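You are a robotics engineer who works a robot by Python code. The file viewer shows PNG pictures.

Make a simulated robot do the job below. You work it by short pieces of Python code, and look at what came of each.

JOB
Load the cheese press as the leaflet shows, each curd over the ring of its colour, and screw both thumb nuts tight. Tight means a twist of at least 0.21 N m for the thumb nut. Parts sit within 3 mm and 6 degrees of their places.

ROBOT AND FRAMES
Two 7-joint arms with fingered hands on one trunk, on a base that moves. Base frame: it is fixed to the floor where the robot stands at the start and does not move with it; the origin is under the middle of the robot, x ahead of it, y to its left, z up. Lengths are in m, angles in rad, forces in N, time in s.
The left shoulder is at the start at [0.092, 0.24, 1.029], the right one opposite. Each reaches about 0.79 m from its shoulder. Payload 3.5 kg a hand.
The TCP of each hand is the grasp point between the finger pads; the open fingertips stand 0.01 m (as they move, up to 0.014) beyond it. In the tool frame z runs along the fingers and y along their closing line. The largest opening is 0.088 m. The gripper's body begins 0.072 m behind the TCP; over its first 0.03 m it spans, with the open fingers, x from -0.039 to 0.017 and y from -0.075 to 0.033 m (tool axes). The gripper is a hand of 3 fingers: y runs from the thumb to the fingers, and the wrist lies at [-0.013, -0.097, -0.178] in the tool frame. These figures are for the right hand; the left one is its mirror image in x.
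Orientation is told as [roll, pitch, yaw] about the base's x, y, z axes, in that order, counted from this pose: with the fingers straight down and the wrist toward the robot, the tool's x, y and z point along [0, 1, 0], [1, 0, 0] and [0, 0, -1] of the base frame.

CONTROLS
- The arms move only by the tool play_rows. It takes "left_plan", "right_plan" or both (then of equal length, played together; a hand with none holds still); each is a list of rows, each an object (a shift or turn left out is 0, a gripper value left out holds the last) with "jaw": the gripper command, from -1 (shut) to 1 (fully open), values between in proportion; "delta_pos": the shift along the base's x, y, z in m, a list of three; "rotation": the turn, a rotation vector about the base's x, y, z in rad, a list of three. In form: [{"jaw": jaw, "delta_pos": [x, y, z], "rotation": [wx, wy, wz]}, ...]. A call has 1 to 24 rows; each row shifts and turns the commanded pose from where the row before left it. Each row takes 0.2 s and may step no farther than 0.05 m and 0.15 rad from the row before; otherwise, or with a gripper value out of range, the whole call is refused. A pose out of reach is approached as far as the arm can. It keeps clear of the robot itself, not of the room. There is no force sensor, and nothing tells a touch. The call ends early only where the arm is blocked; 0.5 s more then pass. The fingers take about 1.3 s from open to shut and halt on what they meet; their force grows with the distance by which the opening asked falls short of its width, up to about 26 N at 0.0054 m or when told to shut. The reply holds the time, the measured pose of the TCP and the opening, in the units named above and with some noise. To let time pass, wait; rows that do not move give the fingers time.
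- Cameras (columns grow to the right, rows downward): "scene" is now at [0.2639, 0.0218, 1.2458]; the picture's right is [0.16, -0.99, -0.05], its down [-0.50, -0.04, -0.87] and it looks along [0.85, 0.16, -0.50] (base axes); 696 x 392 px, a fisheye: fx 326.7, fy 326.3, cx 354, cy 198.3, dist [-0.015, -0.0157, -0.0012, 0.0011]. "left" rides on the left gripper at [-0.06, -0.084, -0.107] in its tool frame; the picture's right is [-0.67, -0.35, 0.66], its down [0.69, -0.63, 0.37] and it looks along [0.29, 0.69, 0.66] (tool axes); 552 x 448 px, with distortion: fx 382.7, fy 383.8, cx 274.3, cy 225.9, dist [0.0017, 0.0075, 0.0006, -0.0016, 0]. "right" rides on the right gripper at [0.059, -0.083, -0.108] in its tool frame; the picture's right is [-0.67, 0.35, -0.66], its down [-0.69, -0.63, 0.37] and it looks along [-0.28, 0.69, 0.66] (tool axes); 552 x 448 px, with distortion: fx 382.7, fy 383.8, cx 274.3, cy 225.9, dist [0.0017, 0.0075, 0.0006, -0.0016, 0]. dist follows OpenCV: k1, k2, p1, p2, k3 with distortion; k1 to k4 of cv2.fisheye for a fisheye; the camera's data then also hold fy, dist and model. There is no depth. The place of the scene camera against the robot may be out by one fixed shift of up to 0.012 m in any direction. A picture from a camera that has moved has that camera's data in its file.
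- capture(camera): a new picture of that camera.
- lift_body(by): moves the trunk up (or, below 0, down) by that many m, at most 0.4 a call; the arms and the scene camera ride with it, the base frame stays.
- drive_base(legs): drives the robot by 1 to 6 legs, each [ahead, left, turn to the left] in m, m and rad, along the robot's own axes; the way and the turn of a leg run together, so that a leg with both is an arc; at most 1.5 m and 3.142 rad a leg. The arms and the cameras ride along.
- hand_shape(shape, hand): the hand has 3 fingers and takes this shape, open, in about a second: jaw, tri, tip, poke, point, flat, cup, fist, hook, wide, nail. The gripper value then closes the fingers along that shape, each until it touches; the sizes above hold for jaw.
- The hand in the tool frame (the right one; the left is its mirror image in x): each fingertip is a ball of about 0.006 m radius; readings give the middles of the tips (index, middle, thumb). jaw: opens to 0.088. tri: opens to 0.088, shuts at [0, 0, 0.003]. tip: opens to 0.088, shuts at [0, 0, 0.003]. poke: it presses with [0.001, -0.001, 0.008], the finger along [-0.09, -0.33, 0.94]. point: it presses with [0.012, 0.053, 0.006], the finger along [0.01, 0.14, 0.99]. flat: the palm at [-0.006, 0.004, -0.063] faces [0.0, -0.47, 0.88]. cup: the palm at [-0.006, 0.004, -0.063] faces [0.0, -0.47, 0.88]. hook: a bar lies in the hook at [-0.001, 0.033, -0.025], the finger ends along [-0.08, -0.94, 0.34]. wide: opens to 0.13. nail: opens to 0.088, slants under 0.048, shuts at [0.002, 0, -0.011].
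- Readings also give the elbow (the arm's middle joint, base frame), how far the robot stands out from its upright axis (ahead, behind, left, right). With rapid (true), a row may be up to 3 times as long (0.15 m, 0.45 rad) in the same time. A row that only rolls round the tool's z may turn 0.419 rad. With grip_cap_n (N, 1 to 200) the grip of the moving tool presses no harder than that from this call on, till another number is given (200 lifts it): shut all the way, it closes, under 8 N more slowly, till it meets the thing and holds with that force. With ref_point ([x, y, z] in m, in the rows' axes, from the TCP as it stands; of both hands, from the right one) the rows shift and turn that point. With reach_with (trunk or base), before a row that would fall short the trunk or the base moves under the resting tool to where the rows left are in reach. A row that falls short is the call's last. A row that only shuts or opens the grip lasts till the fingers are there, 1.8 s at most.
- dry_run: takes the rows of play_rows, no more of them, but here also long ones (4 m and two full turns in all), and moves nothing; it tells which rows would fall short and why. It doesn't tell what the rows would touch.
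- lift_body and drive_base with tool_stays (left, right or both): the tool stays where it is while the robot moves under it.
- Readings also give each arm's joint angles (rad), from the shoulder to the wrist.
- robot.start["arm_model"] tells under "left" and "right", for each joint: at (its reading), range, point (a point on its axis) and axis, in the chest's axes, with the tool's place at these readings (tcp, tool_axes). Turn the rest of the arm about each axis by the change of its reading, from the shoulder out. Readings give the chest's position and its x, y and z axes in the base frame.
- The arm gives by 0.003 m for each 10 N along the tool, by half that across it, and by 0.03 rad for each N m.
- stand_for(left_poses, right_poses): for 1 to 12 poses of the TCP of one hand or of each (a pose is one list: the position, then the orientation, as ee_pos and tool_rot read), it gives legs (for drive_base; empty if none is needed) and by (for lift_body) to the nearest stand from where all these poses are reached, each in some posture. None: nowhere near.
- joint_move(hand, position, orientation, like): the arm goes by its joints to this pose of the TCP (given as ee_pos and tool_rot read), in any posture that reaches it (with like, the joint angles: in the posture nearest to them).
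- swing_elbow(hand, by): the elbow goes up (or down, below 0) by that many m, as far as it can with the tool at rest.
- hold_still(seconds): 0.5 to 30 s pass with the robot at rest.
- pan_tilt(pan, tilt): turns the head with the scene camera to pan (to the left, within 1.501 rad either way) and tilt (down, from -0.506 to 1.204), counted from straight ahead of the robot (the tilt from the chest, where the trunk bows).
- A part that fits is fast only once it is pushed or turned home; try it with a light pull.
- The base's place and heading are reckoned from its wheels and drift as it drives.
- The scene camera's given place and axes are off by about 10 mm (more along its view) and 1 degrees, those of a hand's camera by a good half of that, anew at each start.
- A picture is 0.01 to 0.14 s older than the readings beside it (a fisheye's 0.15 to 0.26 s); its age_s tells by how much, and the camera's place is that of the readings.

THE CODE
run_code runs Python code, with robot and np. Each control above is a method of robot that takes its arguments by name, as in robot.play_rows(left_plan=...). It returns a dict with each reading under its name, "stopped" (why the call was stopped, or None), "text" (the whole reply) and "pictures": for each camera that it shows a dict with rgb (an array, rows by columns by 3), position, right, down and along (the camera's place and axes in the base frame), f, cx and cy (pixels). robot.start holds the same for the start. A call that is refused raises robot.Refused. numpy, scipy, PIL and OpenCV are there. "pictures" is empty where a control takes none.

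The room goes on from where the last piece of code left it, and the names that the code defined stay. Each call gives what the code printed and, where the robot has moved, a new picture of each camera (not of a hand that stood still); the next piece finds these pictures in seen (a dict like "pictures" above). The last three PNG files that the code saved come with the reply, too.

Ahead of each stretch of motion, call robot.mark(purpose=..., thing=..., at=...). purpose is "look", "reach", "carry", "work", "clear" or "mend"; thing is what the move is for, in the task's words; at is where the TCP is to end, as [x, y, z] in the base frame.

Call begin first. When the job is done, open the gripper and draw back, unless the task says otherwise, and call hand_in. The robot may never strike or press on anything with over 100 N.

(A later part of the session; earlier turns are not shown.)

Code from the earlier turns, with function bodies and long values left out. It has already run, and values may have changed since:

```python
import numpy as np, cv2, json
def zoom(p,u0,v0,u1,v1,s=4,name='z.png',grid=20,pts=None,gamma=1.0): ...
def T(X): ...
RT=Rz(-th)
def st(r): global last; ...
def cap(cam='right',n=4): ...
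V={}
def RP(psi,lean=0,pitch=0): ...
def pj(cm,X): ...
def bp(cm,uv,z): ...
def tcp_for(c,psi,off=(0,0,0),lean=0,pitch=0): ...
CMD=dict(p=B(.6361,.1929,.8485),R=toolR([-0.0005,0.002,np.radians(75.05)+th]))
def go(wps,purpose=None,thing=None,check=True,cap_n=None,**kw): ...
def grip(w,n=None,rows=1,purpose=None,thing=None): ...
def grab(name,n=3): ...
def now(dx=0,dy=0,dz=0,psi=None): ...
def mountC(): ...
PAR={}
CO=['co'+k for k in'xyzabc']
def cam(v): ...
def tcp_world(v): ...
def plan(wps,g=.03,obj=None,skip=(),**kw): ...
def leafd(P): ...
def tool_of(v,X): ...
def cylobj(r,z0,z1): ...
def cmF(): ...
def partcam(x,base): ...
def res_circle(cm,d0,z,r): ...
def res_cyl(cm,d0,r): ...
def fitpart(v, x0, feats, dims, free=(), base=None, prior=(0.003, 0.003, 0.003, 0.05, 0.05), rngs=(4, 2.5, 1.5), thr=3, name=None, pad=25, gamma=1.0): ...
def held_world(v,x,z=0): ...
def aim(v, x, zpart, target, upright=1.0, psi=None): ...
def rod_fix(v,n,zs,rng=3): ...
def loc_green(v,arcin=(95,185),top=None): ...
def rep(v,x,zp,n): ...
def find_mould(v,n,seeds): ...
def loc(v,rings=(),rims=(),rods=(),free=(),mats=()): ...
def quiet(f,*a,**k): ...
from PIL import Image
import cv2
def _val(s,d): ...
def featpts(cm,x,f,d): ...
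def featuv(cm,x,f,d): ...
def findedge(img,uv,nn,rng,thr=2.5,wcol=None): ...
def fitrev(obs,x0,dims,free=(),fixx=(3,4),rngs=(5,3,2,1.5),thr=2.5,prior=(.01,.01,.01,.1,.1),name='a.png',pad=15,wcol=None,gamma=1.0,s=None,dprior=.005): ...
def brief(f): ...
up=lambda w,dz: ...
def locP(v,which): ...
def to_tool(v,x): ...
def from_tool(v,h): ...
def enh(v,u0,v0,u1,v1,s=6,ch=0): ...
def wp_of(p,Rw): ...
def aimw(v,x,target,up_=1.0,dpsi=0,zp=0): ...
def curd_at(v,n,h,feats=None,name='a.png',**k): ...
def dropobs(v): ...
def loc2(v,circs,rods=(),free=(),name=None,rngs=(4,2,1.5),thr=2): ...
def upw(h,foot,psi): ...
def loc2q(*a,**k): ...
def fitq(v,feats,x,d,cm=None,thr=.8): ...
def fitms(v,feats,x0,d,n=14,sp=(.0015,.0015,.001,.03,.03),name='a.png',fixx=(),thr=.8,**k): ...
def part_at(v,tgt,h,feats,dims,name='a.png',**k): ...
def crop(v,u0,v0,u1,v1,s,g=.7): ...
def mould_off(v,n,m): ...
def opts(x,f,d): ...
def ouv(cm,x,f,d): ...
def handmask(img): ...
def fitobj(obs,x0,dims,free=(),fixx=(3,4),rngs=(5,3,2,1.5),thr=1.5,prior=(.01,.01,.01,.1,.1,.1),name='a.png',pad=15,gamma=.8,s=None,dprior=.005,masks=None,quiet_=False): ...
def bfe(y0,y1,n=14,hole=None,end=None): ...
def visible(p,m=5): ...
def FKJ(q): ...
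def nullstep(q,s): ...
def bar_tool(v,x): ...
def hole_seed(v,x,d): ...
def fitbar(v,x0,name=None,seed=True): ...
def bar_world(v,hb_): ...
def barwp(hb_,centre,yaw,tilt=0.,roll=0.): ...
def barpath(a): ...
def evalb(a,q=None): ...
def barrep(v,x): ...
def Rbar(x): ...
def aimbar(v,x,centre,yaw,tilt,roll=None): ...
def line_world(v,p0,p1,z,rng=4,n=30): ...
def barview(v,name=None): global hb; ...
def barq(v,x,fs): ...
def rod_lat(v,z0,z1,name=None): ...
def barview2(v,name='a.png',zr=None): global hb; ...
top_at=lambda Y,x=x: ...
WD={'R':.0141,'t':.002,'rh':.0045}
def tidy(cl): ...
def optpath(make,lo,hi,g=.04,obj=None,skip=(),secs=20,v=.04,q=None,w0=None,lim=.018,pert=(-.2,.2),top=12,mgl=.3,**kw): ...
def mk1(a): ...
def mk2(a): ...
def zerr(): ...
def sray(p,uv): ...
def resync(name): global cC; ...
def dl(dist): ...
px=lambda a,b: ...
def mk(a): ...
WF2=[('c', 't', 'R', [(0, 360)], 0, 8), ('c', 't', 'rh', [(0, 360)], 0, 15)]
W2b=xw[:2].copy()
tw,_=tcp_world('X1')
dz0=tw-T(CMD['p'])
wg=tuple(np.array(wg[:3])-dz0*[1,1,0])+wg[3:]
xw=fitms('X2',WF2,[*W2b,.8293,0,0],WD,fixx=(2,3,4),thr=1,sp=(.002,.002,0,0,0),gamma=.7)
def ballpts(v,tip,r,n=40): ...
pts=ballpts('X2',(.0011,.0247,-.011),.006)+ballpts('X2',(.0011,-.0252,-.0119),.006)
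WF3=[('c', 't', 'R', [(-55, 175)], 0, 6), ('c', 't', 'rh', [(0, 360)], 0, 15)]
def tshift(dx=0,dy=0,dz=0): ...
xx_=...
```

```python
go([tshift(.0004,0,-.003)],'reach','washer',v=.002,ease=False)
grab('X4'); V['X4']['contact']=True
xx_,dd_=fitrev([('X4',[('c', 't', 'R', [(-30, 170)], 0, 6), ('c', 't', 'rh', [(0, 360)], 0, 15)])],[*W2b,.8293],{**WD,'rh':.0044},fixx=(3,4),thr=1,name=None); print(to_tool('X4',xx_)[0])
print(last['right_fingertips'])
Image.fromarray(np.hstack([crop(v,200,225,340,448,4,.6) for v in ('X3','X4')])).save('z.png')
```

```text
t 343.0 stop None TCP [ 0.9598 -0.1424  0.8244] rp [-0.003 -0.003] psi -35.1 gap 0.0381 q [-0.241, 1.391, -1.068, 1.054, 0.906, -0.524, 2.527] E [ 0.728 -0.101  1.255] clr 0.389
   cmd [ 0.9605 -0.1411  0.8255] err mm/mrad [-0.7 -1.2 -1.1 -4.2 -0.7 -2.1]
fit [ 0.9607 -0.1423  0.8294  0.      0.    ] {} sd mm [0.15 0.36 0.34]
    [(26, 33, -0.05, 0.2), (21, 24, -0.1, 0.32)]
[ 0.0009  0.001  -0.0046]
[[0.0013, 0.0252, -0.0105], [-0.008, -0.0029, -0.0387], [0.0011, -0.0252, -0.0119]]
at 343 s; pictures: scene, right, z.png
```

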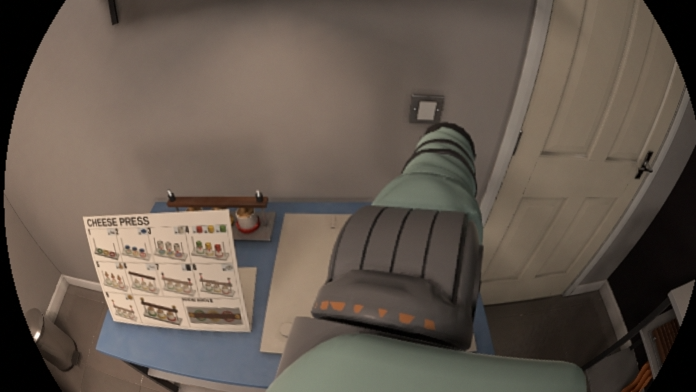

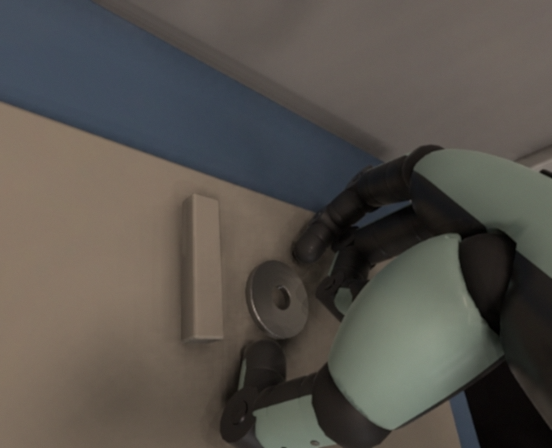

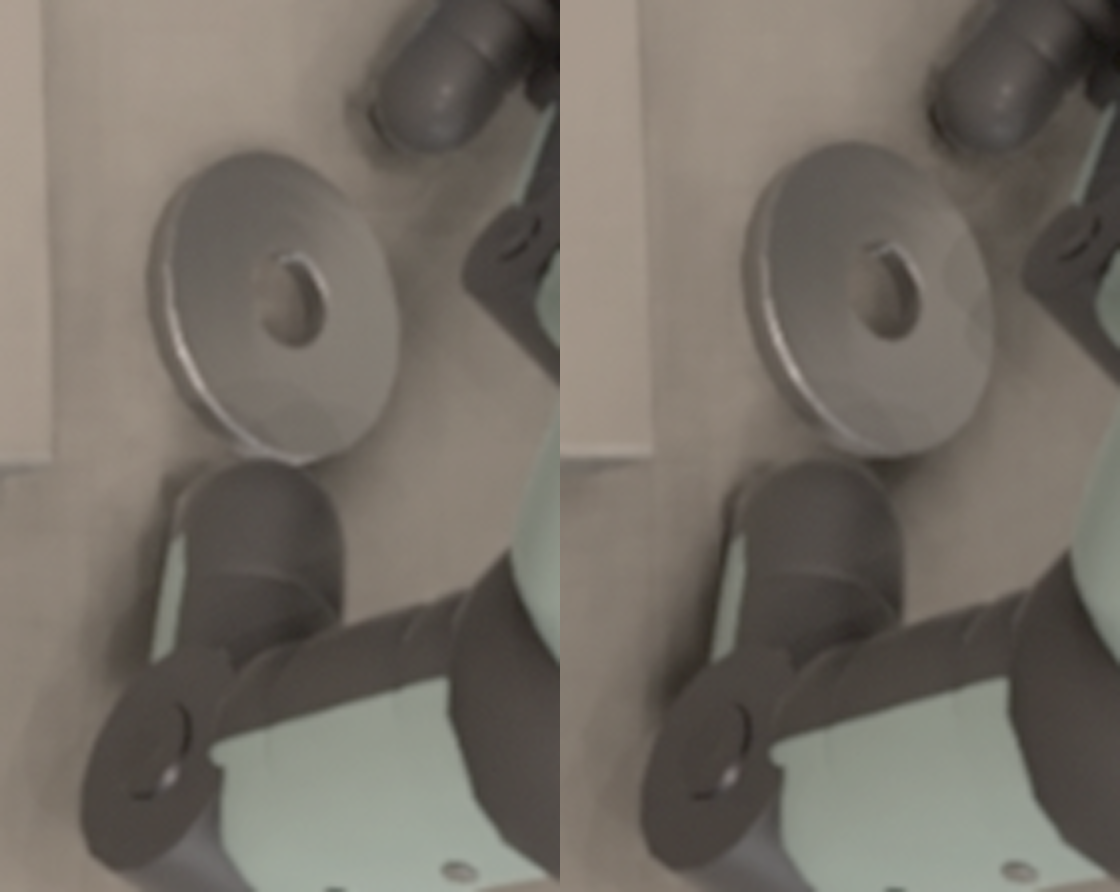

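```python
go([now(dz=-.002)],'reach','washer',v=.002,ease=False)
grab('X5'); V['X5']['contact']=True
xx_,dd_=fitrev([('X5',[('c', 't', 'R', [(-30, 170)], 0, 6), ('c', 't', 'rh', [(0, 360)], 0, 15)])],[*W2b,.8293],{**WD,'rh':.0044},fixx=(3,4),thr=1,name=None); print(to_tool('X5',xx_)[0])
print(last['right_fingertips'])
Image.fromarray(np.hstack([crop(v,200,225,340,448,4,.6) for v in ('X4','X5')])).save('z.png')
```

```text
t 343.7 stop None TCP [ 0.9606 -0.1418  0.8251] rp [-0.004 -0.008] psi -35.2 gap 0.0385 q [-0.236, 1.384, -1.072, 1.04, 0.913, -0.518, 2.515] E [ 0.732 -0.099  1.251] clr 0.387
   cmd [ 0.9605 -0.1411  0.8235] err mm/mrad [ 0.1 -0.6  1.6 -7.9 -4.2 -3.1]
fit [ 0.9604 -0.1423  0.8296  0.      0.    ] {} sd mm [0.12 0.34 0.31]
    [(31, 33, 0.02, 0.24), (20, 24, -0.02, 0.31)]
[-0.0001  0.0005 -0.005 ]
[[0.0013, 0.0252, -0.0105], [-0.008, -0.0029, -0.0387], [0.0011, -0.0252, -0.0119]]
at 344 s; pictures: scene, z.png
```

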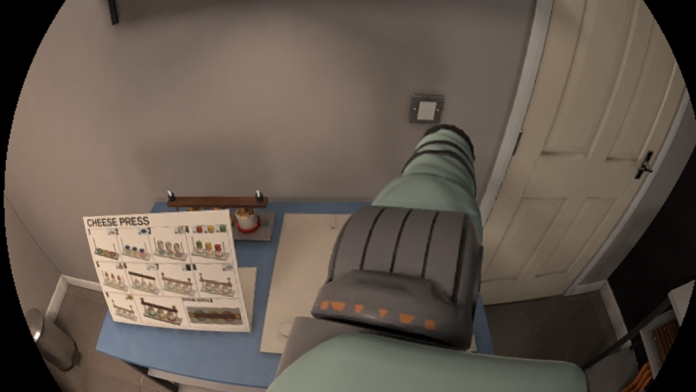

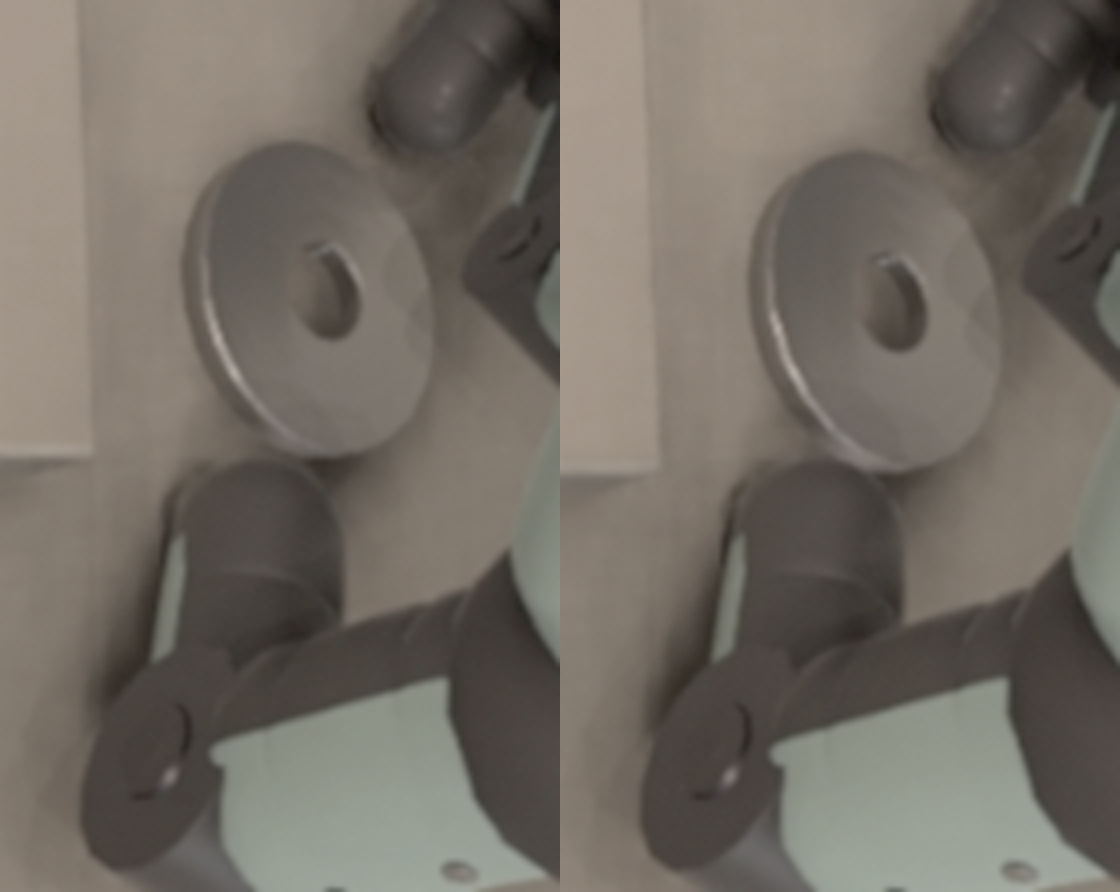

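```python
grip(0,5,purpose='reach',thing='washer')
grab('X6'); V['X6']['contact']=True
Image.fromarray(np.hstack([crop(v,200,225,340,448,4,.6) for v in ('X5','X6')])).save('z.png')
```

```text
t 345.0 stop None TCP [ 0.9603 -0.1409  0.8246] rp [-0.004 -0.008] psi -35.2 gap 0.0231 q [-0.237, 1.384, -1.072, 1.042, 0.913, -0.518, 2.517] E [ 0.734 -0.101  1.253] clr 0.388
   cmd [ 0.9605 -0.1411  0.8235] err mm/mrad [-0.2  0.2  1.1 -7.9 -4.2 -3.1]
[[0.0016, 0.0173, -0.011], [-0.008, -0.0033, -0.0424], [0.0014, -0.0191, -0.0119]]
at 345 s; pictures: scene, right, z.png
```

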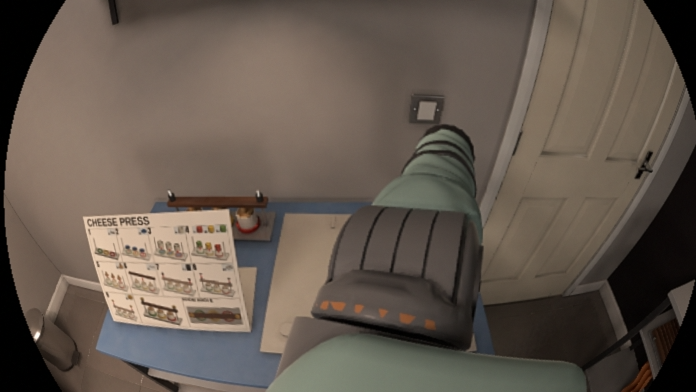

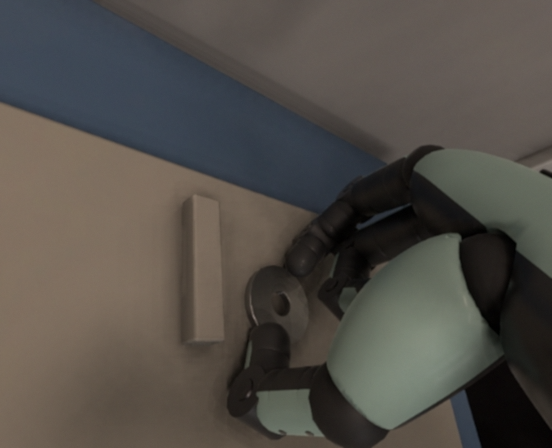

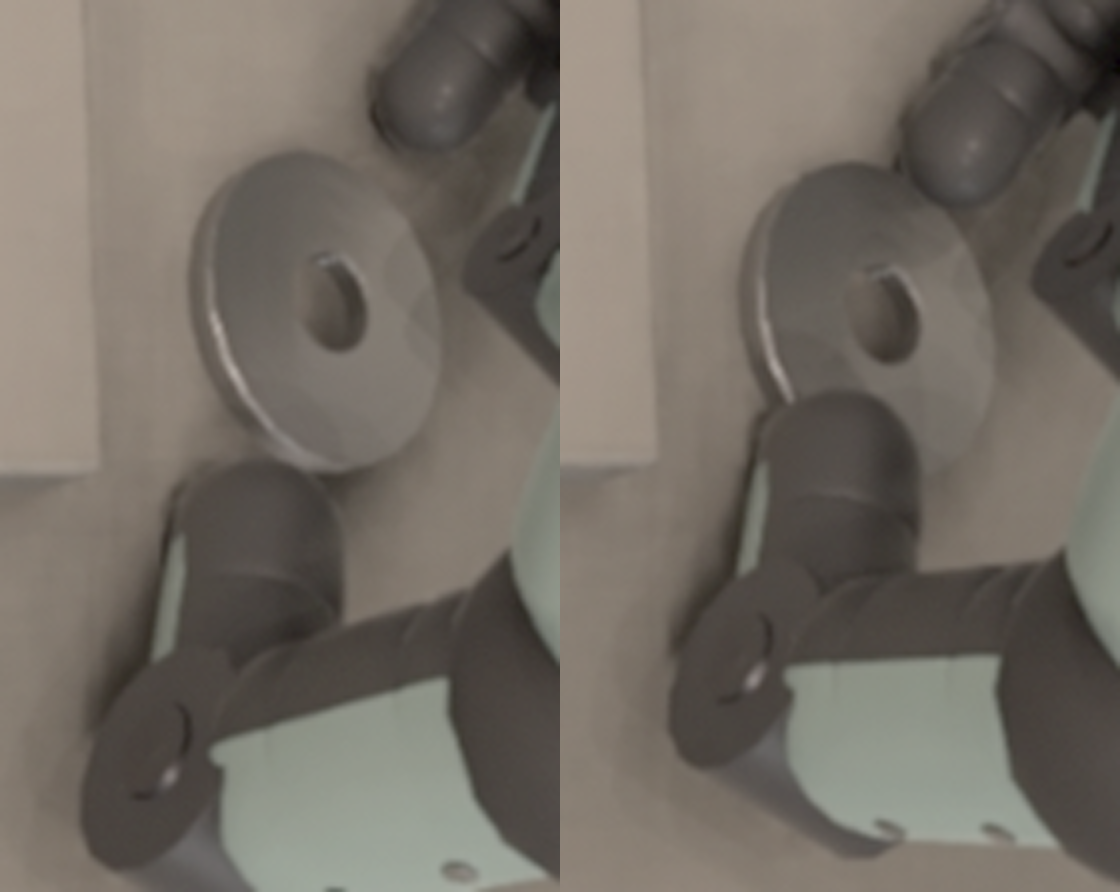

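```python
go([now(dz=.026)],'carry','washer',v=.007)
grab('X7'); print(last['right_fingertips'])
WFh=[('c', 't', 'R', [(-75, -15),(25,150)], 0, 6), ('c', 't', 'rh', [(0, 360)], 0, 15)]
WD2={'R':.0141,'t':.0025,'rh':.0044}
hw=(np.array([0.0005,-.001,-.0045]),np.array([0,0,-1.]))
x,hw=part_at('X7',W2b,hw,WFh,WD2,thr=.8,sp=(.001,.001,.001,.05,.05),gamma=.6)
Image.fromarray(np.hstack([crop(v,200,225,340,448,4,.6) for v in ('X6','X7')])).save('z.png')
```

```text
t 346.5 stop None TCP [ 0.9618 -0.141   0.849 ] rp [-0.004 -0.008] psi -35.2 gap 0.021 q [-0.284, 1.48, -1.049, 1.159, 0.909, -0.534, 2.567] E [ 0.737 -0.105  1.28 ] clr 0.390
   cmd [ 0.9605 -0.1411  0.8495] err mm/mrad [ 1.2  0.2 -0.5 -7.9 -4.2 -3.1]
[[0.0019, 0.0161, -0.0102], [-0.0087, -0.0027, -0.045], [0.0022, -0.019, -0.0116]]
fit [ 0.96   -0.1402  0.8525  0.0106  0.0027] {} sd mm [0.13 0.34 0.35 7.31 5.93]
    [(29, 30, -0.01, 0.11), (17, 24, 0.02, 0.21)]
   q 0.65
X7 off mm [-0.33  0.03] foot z 0.8525 axis (dx,dy) [ 0.0027 -0.0106] tool (array([ 0.0011, -0.0012, -0.0034]), array([-0.0104,  0.0133, -0.9999])) tcp-cmd [-0.2 -0.6 -0.4]
at 347 s; pictures: scene, right, a.png, z.png
```

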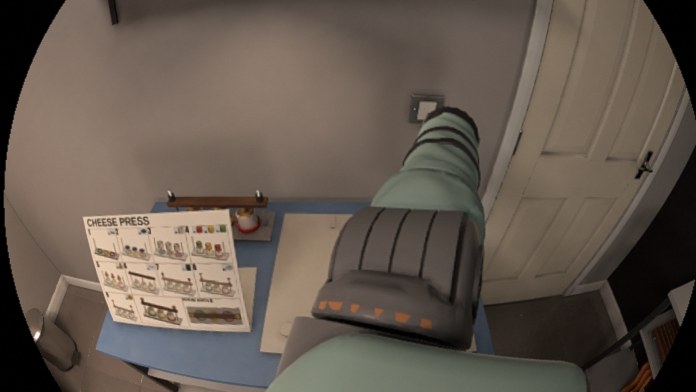

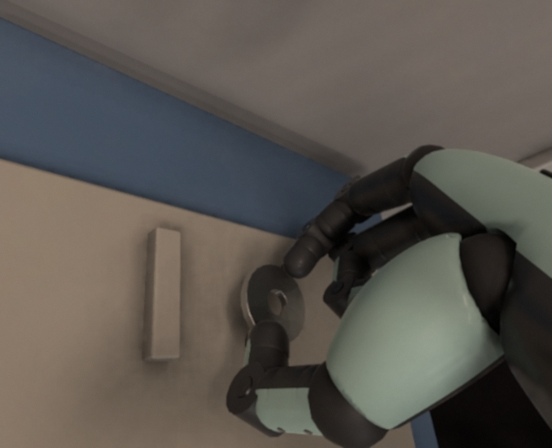

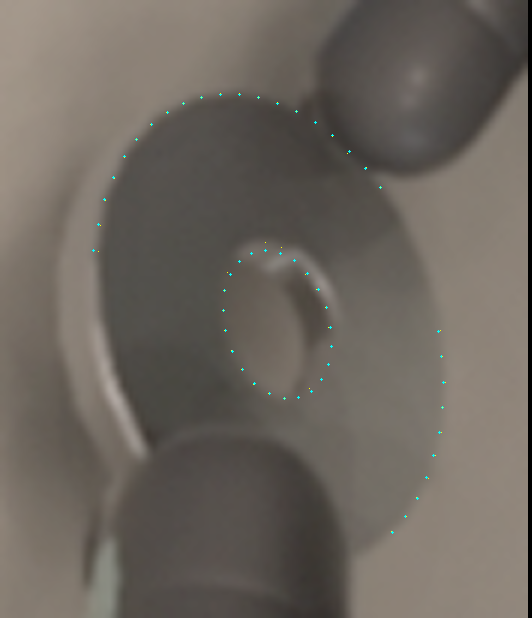

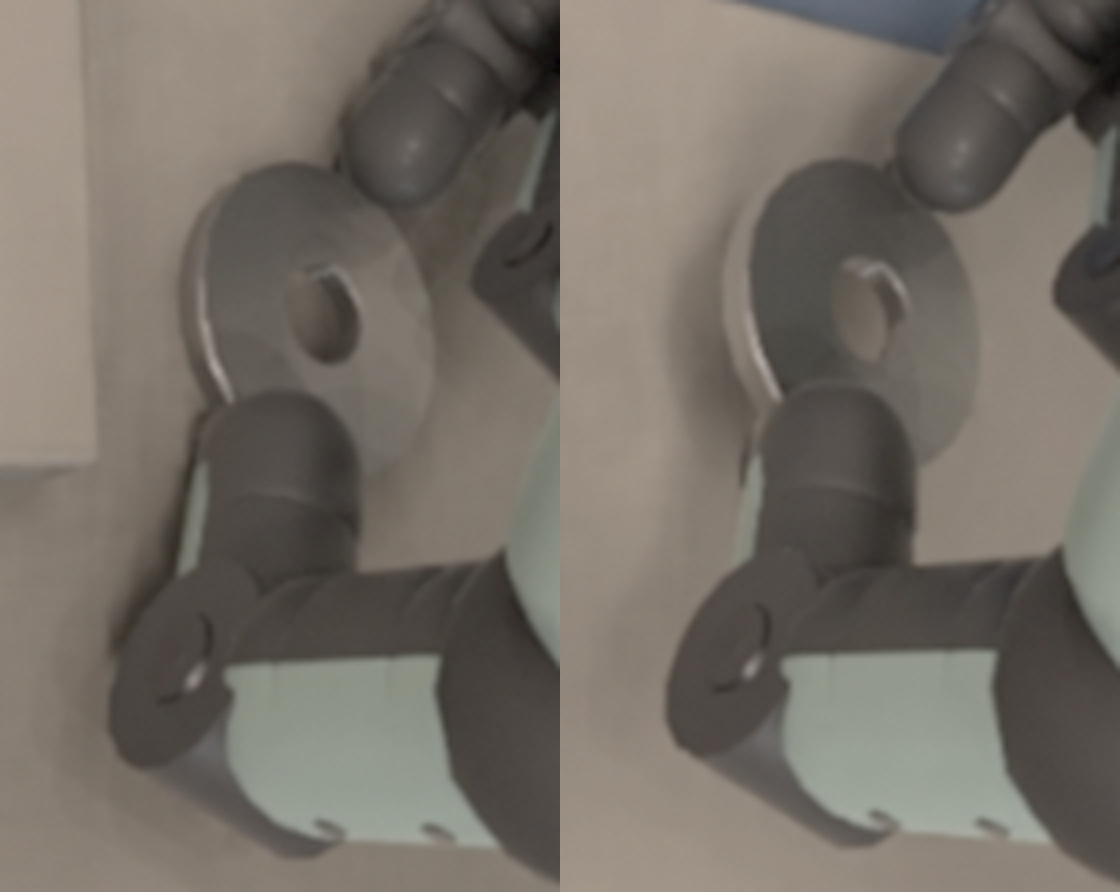

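```python
rt=np.array([.9546,.2895])
wobj=[(.001,-.001,-.004,.004),(.011,-.001,-.004,.004),(-.009,-.001,-.004,.004)]
e=upw(hw,(*rt,.9855),-10); print(np.round(e,4))
W=[(.958,-.07,.92,-32),(.956,.13,.99,-20), up((e[0],e[1]-.035,*e[2:]),.014), e]
cl,o=plan(W,.012,wobj,(),v=.035)
go(W,'carry','washer',v=.035)
grab('X8'); print(last['right_fingertips'])
x,hw=part_at('X8',rt,hw,WFh,WD2,thr=.8,sp=(.001,.001,.001,.05,.05),gamma=.6)
zoom(V['X8'],160,240,340,400,5,'z.png',gamma=.6)
```

```text
[  0.9556   0.2882   0.9821 -10.       0.5943  -0.7639]
plan n 15 end q [ 0.52  1.28 -0.81  1.24  1.18 -1.48  2.14] E [0.76 0.04 1.26] maxdq 0.12 mg 0.38 err 0.000 {'table': (0.023, 0, 0), 'rodR': (0.005, 14, 18), 'b0': (0.036, 14, 0), 'b1': (0.036, 14, 0), 'b2': (0.037, 14, 0), 'b3': (0.042, 14, 2), 'slR': (0.018, 14, 2)}
t 350.8 stop None TCP [0.9569 0.2879 0.9825] rp [-0.011 -0.016] psi -10.0 gap 0.0 q [0.52, 1.295, -0.817, 1.248, 1.18, -1.461, 2.14] E [0.753 0.045 1.266] clr 0.108
   cmd [0.9556 0.2882 0.9821] err mm/mrad [ 1.2 -0.3  0.4 -1.1 -2.5  0.5]
[[0.0045, 0.002, -0.0104], [-0.0076, -0.0026, -0.0483], [0.002, -0.0054, -0.0109]]
fit [ 0.9626  0.2819  0.9769 -0.3494 -0.2819] {} sd mm [ 1.1   1.25  1.48 44.15 24.22]
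    [(10, 30, -0.03, 0.18), (13, 24, 0.02, 0.26)]
   q 0.28
X8 off mm [ 7.99 -7.65] foot z 0.9769 axis (dx,dy) [-0.2819  0.3494] tool (array([-0.0046,  0.0077,  0.0052]), array([ 0.2758, -0.3131, -0.9088])) tcp-cmd [ 0.1 -0.5 -0.2]
at 351 s; pictures: scene, right, a.png, z.png
```

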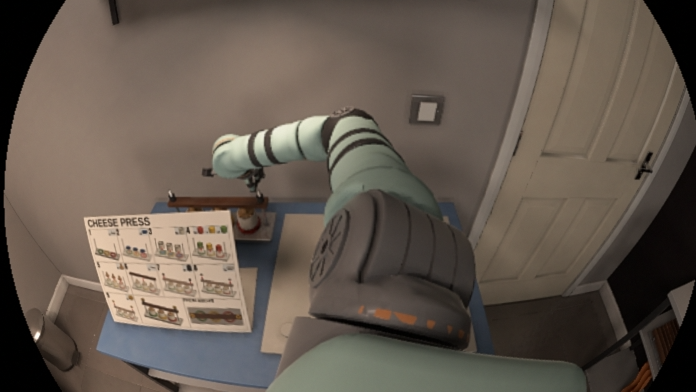

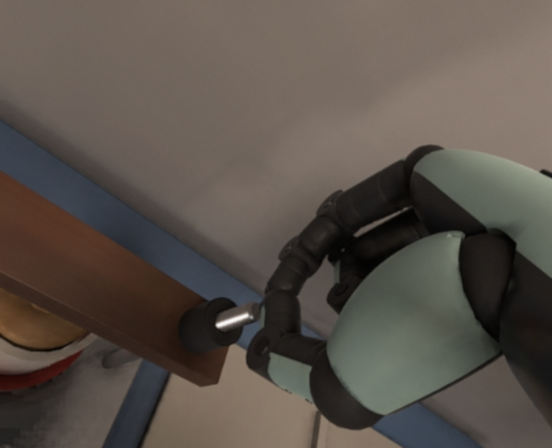

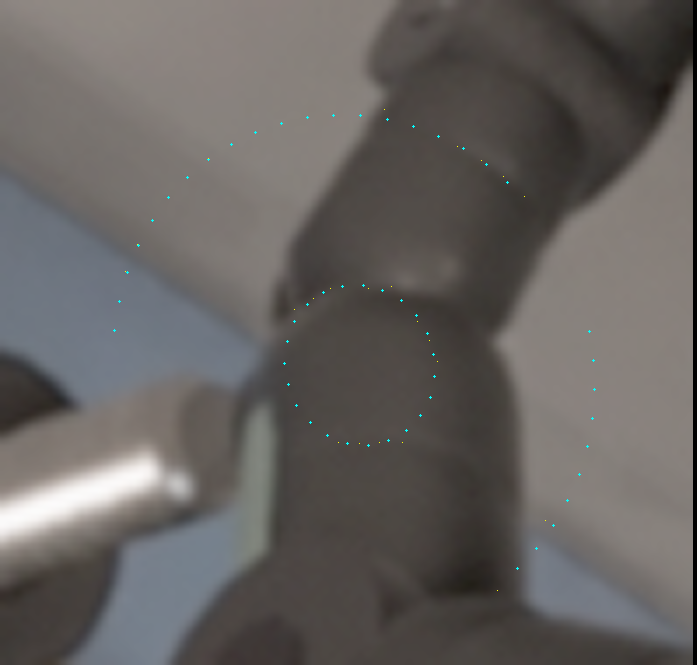

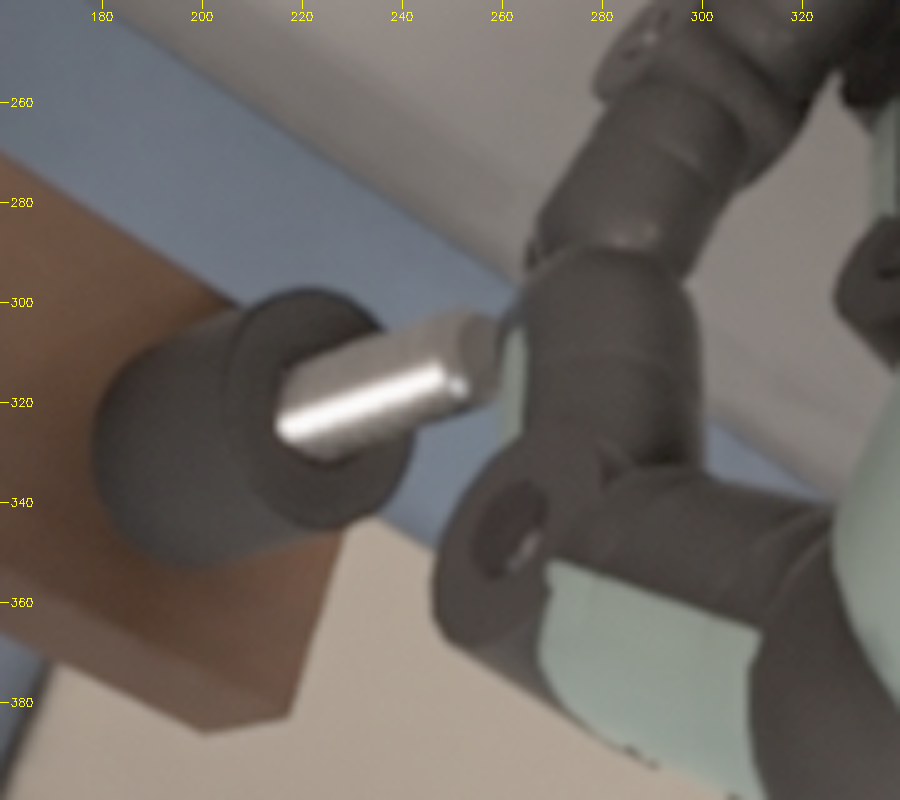

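```python
sc=cap('scene',4); V_sc1=sc
zoom(sc,130,170,520,392,3,'z.png',gamma=.7)
Image.fromarray(crop('X8',0,150,552,448,2,.7)).save('a.png')
print(last['head pan, tilt'])
```

```text
[-1.302, 0.75]
at 351 s; pictures: z.png, a.png
```

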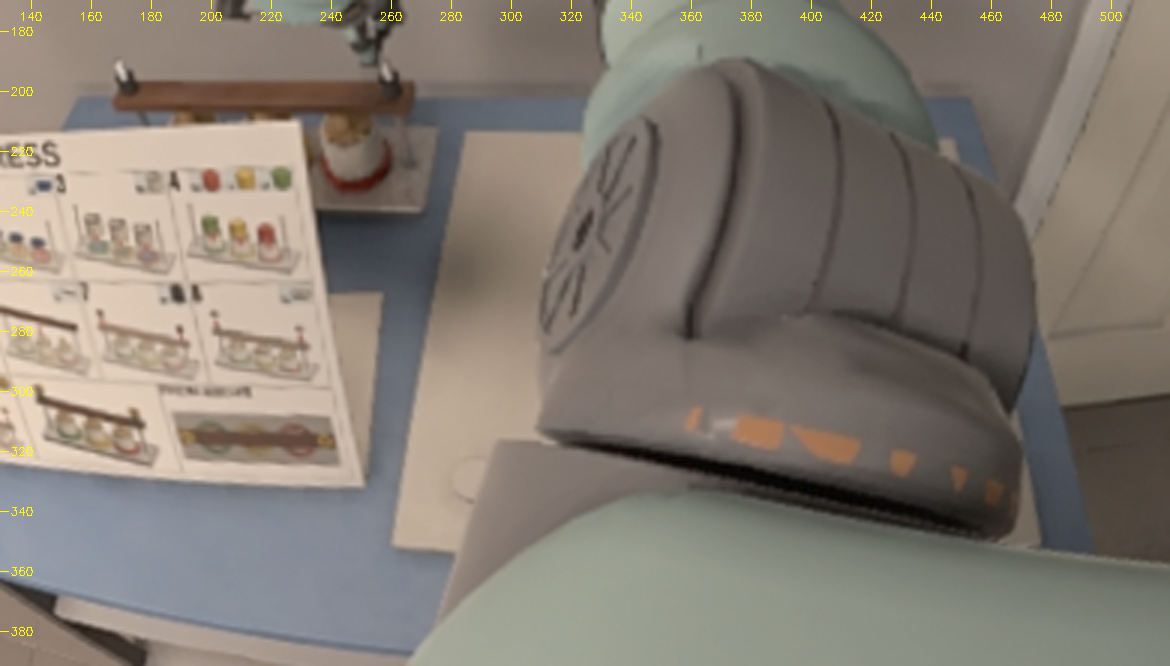

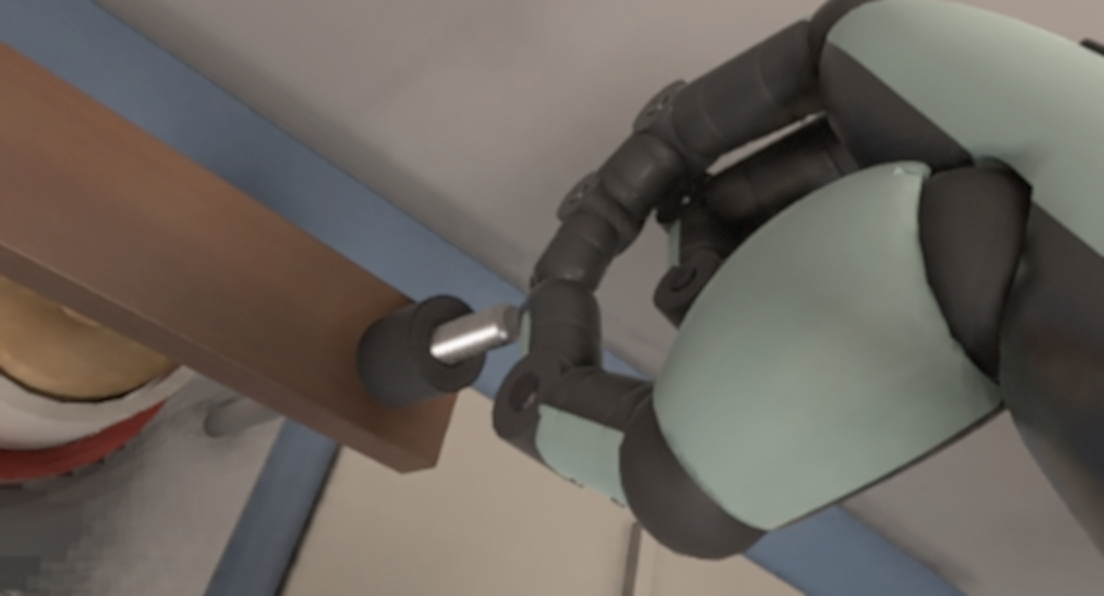

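```python
MR,Mt=mountC()
def cam_of(w):
    Rt=RT@RP(*w[3:]); return Rt@MR, np.array(w[:3])+Rt@Mt
hand_poly=np.array([(215,448),(220,400),(240,340),(290,250),(330,185),(420,143),(552,170),(552,448)],np.int32)
gx,gy=np.meshgrid(np.arange(.70,1.07,.02),np.arange(.3,-.31,-.02))
for w in [(.93,.10,.98,-35),(.9,.12,.98,-40),(.93,.05,.95,-35)]:
    c=cam_of(w); Pp=np.c_[gx.ravel(),gy.ravel(),0*gx.ravel()+.83]; cc=(Pp-c[1])@c[0]; uv=pj(c,Pp)
    ok=(cc[:,2]>0)&(abs(cc[:,0]/cc[:,2])<.8)&(abs(cc[:,1]/cc[:,2])<.65)&(uv[:,0]>0)&(uv[:,0]<552)&(uv[:,1]>0)&(uv[:,1]<448)&np.array([cv2.pointPolygonTest(hand_poly,(float(a),float(b)),False)<0 for a,b in uv])
    print(w); ok=ok.reshape(gx.shape)
    for j in range(gx.shape[1]-1,-1,-1): print('%.2f '%gx[0,j]+''.join('#' if k else '.' for k in ok[:,j]))
```

```text
(0.93, 0.1, 0.98, -35)
1.06 .......#############...........
1.04 .......#############...........
1.02 .......############............
1.00 .......###########.............
0.98 .......##########..............
0.96 .......#########...............
0.94 ........########...............
0.92 ........#######................
0.90 ........#######................
0.88 ...........###.................
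0.86 ...............................
0.84 ...............................
0.82 ...............................
0.80 ...............................
0.78 ...............................
0.76 ...............................
0.74 ...............................
0.72 ...............................
0.70 ...............................
(0.9, 0.12, 0.98, -40)
1.06 ......################.........
1.04 ......###############..........
1.02 ......##############...........
1.00 ......#############............
0.98 ......############.............
0.96 ......###########..............
0.94 .......#########...............
0.92 .......########................
0.90 .......########................
0.88 .......#######.................
0.86 ........#####..................
0.84 ............#..................
0.82 ...............................
0.80 ...............................
0.78 ...............................
0.76 ...............................
0.74 ...............................
0.72 ...............................
0.70 ...............................
(0.93, 0.05, 0.95, -35)
1.06 .........#############.........
1.04 .........############..........
1.02 .........###########...........
1.00 .........##########............
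0.98 ..........#########............
0.96 ..........########.............
0.94 ..........#######..............
0.92 ..........######...............
0.90 ..........######...............
0.88 ..............##...............
0.86 ...............................
0.84 ...............................
0.82 ...............................
0.80 ...............................
0.78 ...............................
0.76 ...............................
0.74 ...............................
0.72 ...............................
0.70 ...............................
at 351 s; pictures: none, as the robot has not moved
```

```python
w0=now()
W=[(w0[0],w0[1]-.03,w0[2]+.012,w0[3]),(.885,.0,1.0,-45)]
cl,o=plan(W,.02,None,(),v=.04)
go(W,'mend','washer',v=.04,jaw=.038,jaw_at=1,cap_n=200)
grab('X9'); Image.fromarray(crop('X9',0,0,552,448,2,.7)).save('a.png')
```

```text
plan n 9 end q [-0.11  2.   -0.97  1.93  1.36 -1.08  2.93] E [ 0.74 -0.06  1.43] maxdq 0.14 mg 0.07 err 0.000 {'rodR': (0.019, 0, 2), 'b0': (0.044, 0, 0), 'slR': (0.029, 0, 2)}
t 353.2 stop None TCP [ 0.8841 -0.0008  0.9985] rp [ 0.   -0.01] psi -45.1 gap 0.0378 q [-0.133, 1.99, -0.946, 1.925, 1.356, -1.094, 2.943] E [ 0.738 -0.054  1.43 ] clr 0.246
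   cmd [ 0.885 -0.     1.   ] err mm/mrad [-0.9 -0.8 -1.5 -7.1 -7.1 -2.6]
at 353 s; pictures: scene, right, a.png
```

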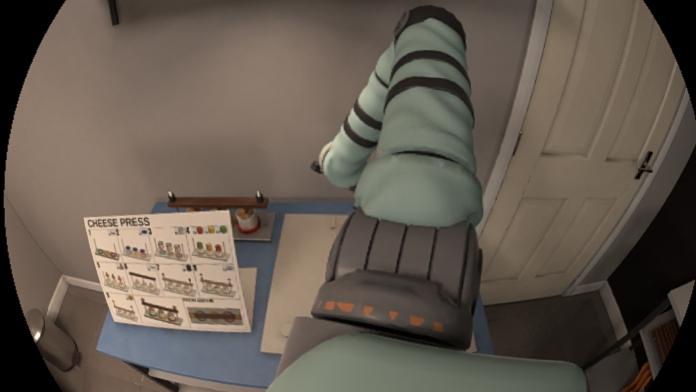

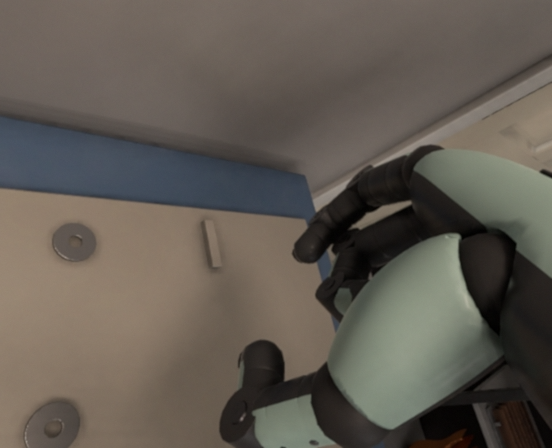

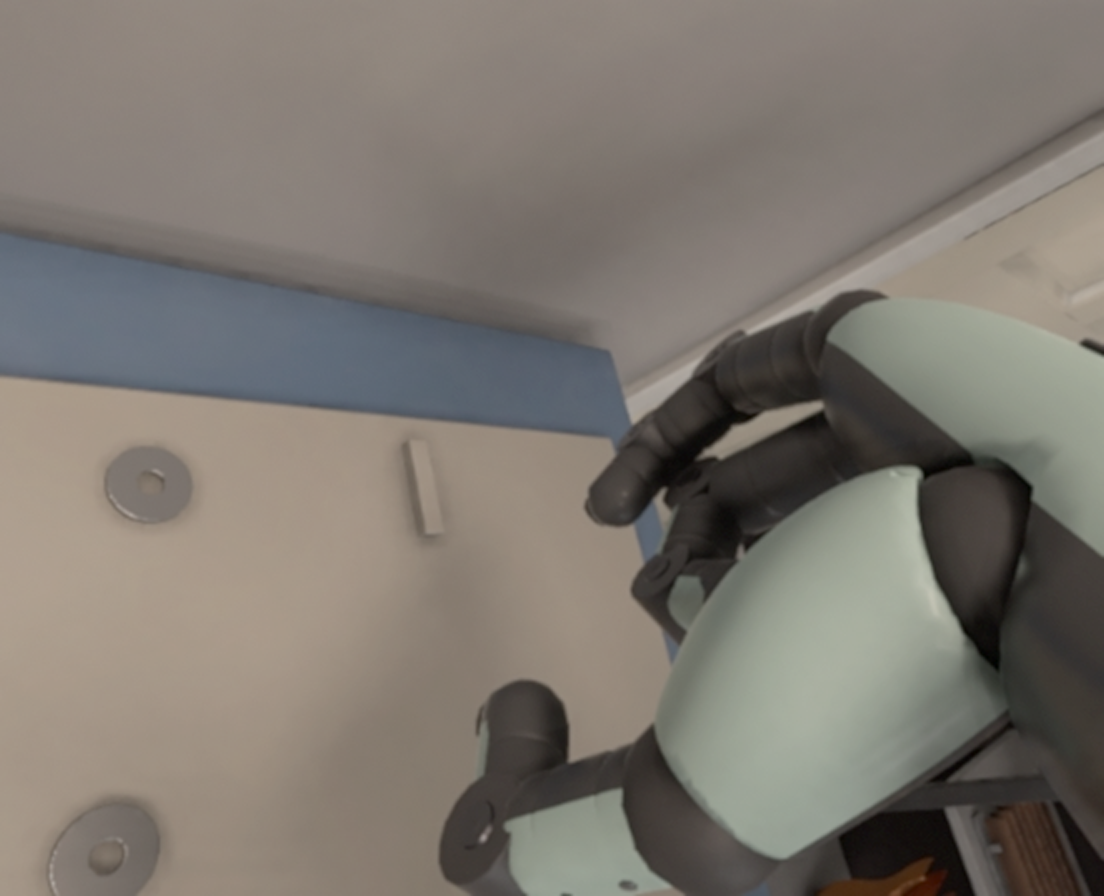

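```python
c=cam('X9'); p2=bp(c,np.array([74.,242]),.832); p1=bp(c,np.array([53.,428]),.832); print(p2,p1)
WF4=[('c', 't', 'R', [(0, 360)], 0, 8), ('c', 't', 'rh', [(0, 360)], 0, 15)]
xw=fitms('X9',WF4,[*p2[:2],.8293,0,0],WD2,fixx=(2,3,4),thr=1,sp=(.001,.001,0,0,0),gamma=.7,name=None)
for v in ('X5','X6','X7'):
    xq=fitms(v,WFh,from_tool(v,(np.array([0.0005,-.001,-.004]),np.array([0,0,-1.]))),WD2,thr=.8,sp=(.001,.001,.001,.03,.03),name=None); print(v,to_tool(v,xq),V[v]['tips'].tolist())
Image.fromarray(np.vstack([np.hstack([crop(v,262,235,322,295,9,.5) for v in ('X6','X7')]),np.hstack([crop(v,235,300,295,360,9,.5) for v in ('X6','X7')])])).save('z.png')
Image.fromarray(np.hstack([crop('X9',280,225,330,275,12,.5),crop('X9',230,330,280,380,12,.5)])).save('b.png')
```

```text
[0.9684 0.0078 0.832 ] [0.8553 0.0276 0.832 ]
fit [0.9692 0.0071 0.8293 0.     0.    ] {} sd mm [0.06 0.06]
    [(39, 45, 0.06, 0.14), (23, 24, -0.13, 0.5)]
   q 0.56
fit [ 0.9603 -0.1419  0.8293 -0.0146  0.0067] {} sd mm [0.12 0.32 0.31 8.24 6.25]
    [(23, 30, -0.0, 0.12), (23, 24, -0.06, 0.31)]
   q 0.69
X5 (array([ 0.0002,  0.0002, -0.0047]), array([ 0.0121,  0.0049, -0.9999])) [[0.0013, 0.0252, -0.0105], [-0.008, -0.0029, -0.0387], [0.0011, -0.0252, -0.0119]]
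fit [ 0.9587 -0.1398  0.8285 -0.0043  0.0109] {} sd mm [0.12 0.35 0.34 7.78 8.23]
    [(26, 30, -0.02, 0.21), (22, 24, -0.07, 0.23)]
   q 0.67
X6 (array([ 0.0003, -0.0013, -0.0045]), array([ 0.006 ,  0.0129, -0.9999])) [[0.0016, 0.0173, -0.011], [-0.008, -0.0033, -0.0424], [0.0014, -0.0191, -0.0119]]
fit [ 0.96   -0.1402  0.8525  0.0105  0.0025] {} sd mm [0.13 0.35 0.35 7.32 5.97]
    [(29, 30, -0.01, 0.14), (17, 24, 0.03, 0.2)]
   q 0.65
X7 (array([ 0.0011, -0.0012, -0.0034]), array([-0.0104,  0.0131, -0.9999])) [[0.0019, 0.0161, -0.0102], [-0.0087, -0.0027, -0.045], [0.0022, -0.019, -0.0116]]
at 353 s; pictures: z.png, b.png
```

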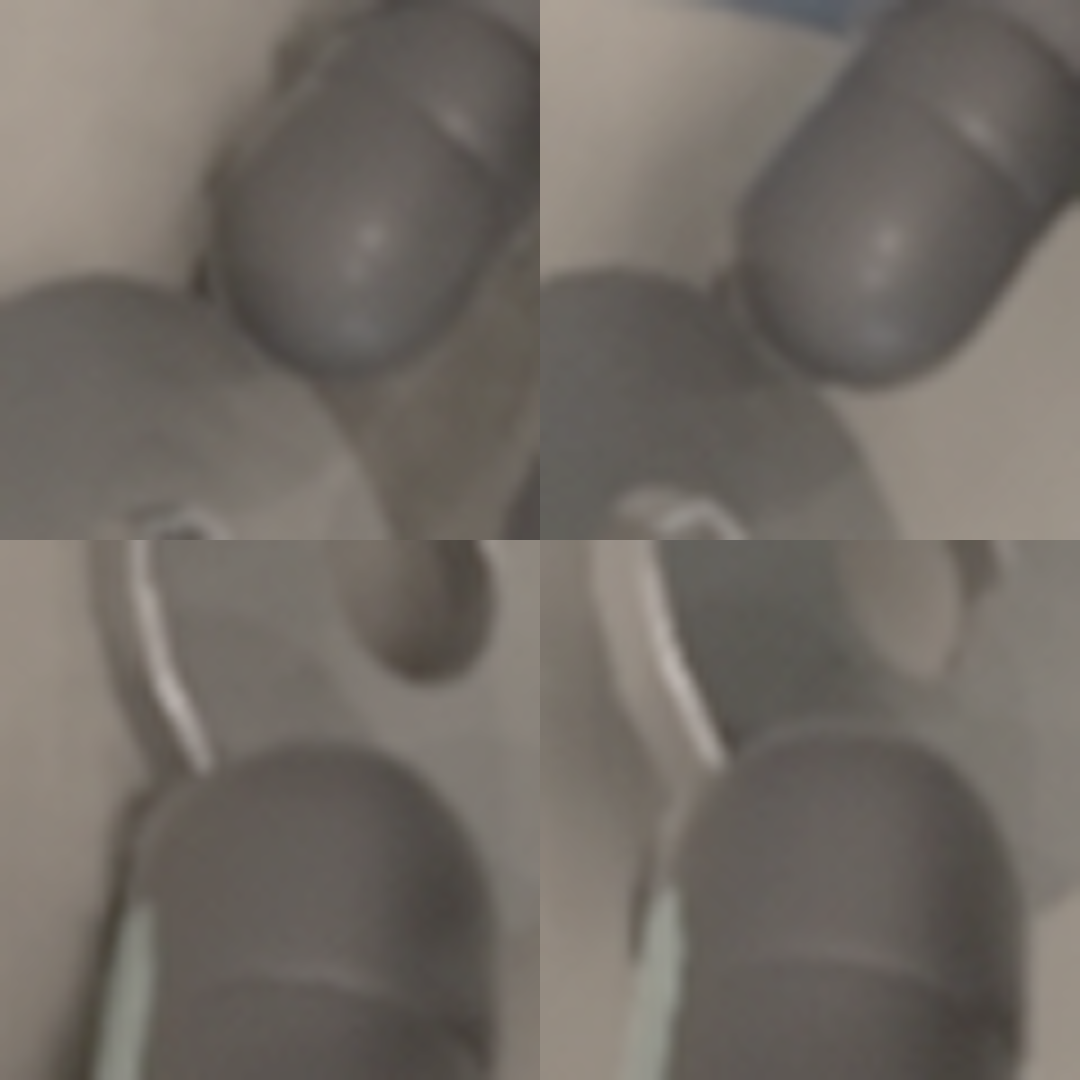

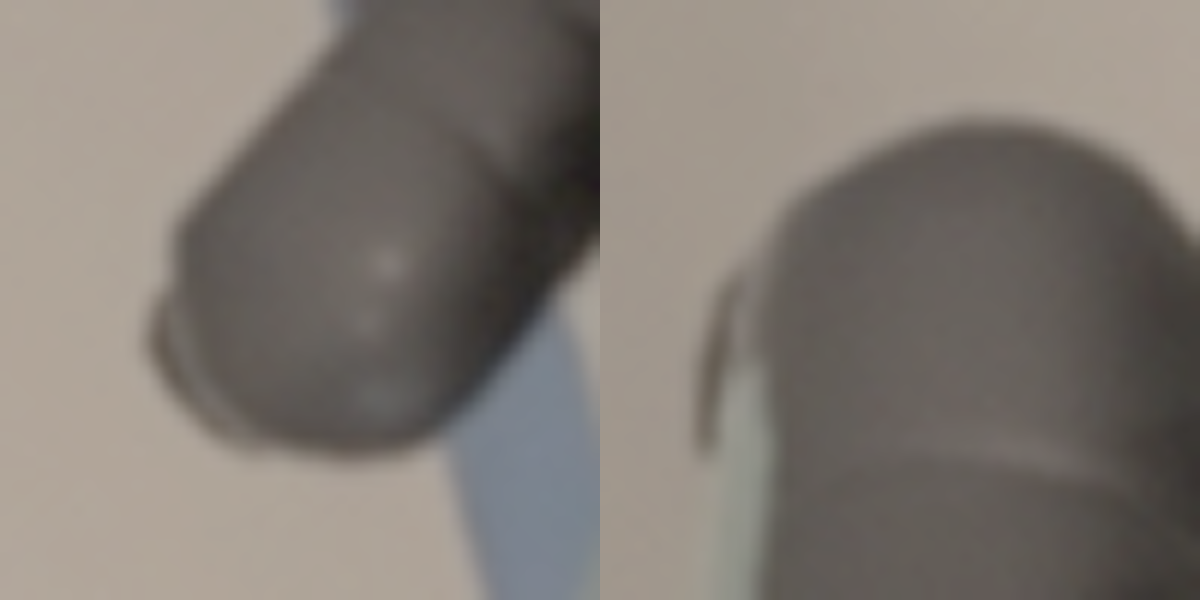

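```python
W2b=xw[:2].copy()
for ps in(-35,-25,-15,-5):
    print(ps); plan([tcp_for((*W2b,.86),ps,(.0015,0,0)),tcp_for((*W2b,.8245),ps,(.0015,0,0))],.02,None,(),v=.03)
for l in (1,):
    Rm=RT@RP(-20,l,0); print('lean+1: tool y in table',Rm[:,1], 'tool x',Rm[:,0])
```

```text
-35
plan n 8 end q [ 0.02  1.3  -0.97  1.06  1.06 -0.91  2.45] E [ 0.74 -0.06  1.23] maxdq 0.14 mg 0.08 err 0.000 {'wall': (0.042, 6, 5), 'table': (-0.017, 7, 1)}
-25
plan n 8 end q [-0.02  1.33 -0.98  1.1   0.91 -0.79  2.4 ] E [ 0.74 -0.06  1.23] maxdq 0.14 mg 0.08 err 0.000 {'wall': (0.039, 6, 7), 'table': (-0.017, 7, 1)}
-15
plan n 8 end q [-0.05  1.35 -1.    1.13  0.74 -0.65  2.37] E [ 0.74 -0.07  1.24] maxdq 0.14 mg 0.09 err 0.000 {'wall': (0.037, 7, 7), 'table': (-0.017, 7, 1)}
-5
plan n 8 end q [-0.09  1.36 -1.01  1.13  0.54 -0.51  2.36] E [ 0.74 -0.08  1.24] maxdq 0.15 mg 0.09 err 0.000 {'wall': (0.035, 6, 7), 'table': (-0.017, 7, 1)}
lean+1: tool y in table [ 0.9397 -0.342  -0.    ] tool x [ 0.342   0.9395 -0.0175]
at 353 s; pictures: none, as the robot has not moved
```

```python
co=np.array([PAR[n] for n in CO])
def wfor(c,psi,off,lean=0,pitch=0):
    w=tcp_for(c,psi,off,lean,pitch); return tuple(np.array(w[:3])-co[:3]*[1,1,0])+tuple(w[3:])
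e=wfor((*W2b,.834),-15,(.0016,-.0005,0),0,-.7)
go([up(e,.035),e],'mend','washer',v=.03,blend=.02)
grab('Y0'); print(last['right_fingertips'])
WF3=[('c', 't', 'R', [(-45, 170)], 0, 6), ('c', 't', 'rh', [(0, 360)], 0, 15)]
xq=fitms('Y0',WF3,[*W2b,.8293,0,0],WD2,fixx=(3,4),thr=.8,sp=(.001,.001,.001,0,0),prior=(.01,.01,.001,.1,.1)); print(to_tool('Y0',xq))
```

```text
t 355.2 stop None TCP [0.9725 0.005  0.8336] rp [ 0.003 -0.015] psi -15.2 gap 0.0378 q [-0.031, 1.388, -1.045, 1.155, 0.749, -0.646, 2.396] E [ 0.742 -0.065  1.254] clr 0.296
   cmd [0.9702 0.0062 0.834 ] err mm/mrad [ 2.3 -1.2 -0.4  2.2 -3.5 -3.1]
[[0.0015, 0.0247, -0.0113], [-0.0069, -0.0034, -0.0392], [0.0005, -0.026, -0.0108]]
fit [0.9679 0.0066 0.8294 0.     0.    ] {} sd mm [0.17 0.19 0.25]
    [(32, 35, 0.05, 0.13), (23, 24, -0.13, 0.22)]
   q 0.74
(array([ 0.0007, -0.0032,  0.0038]), array([ 0.0011,  0.0139, -0.9999]))
at 355 s; pictures: scene, right, a.png
```

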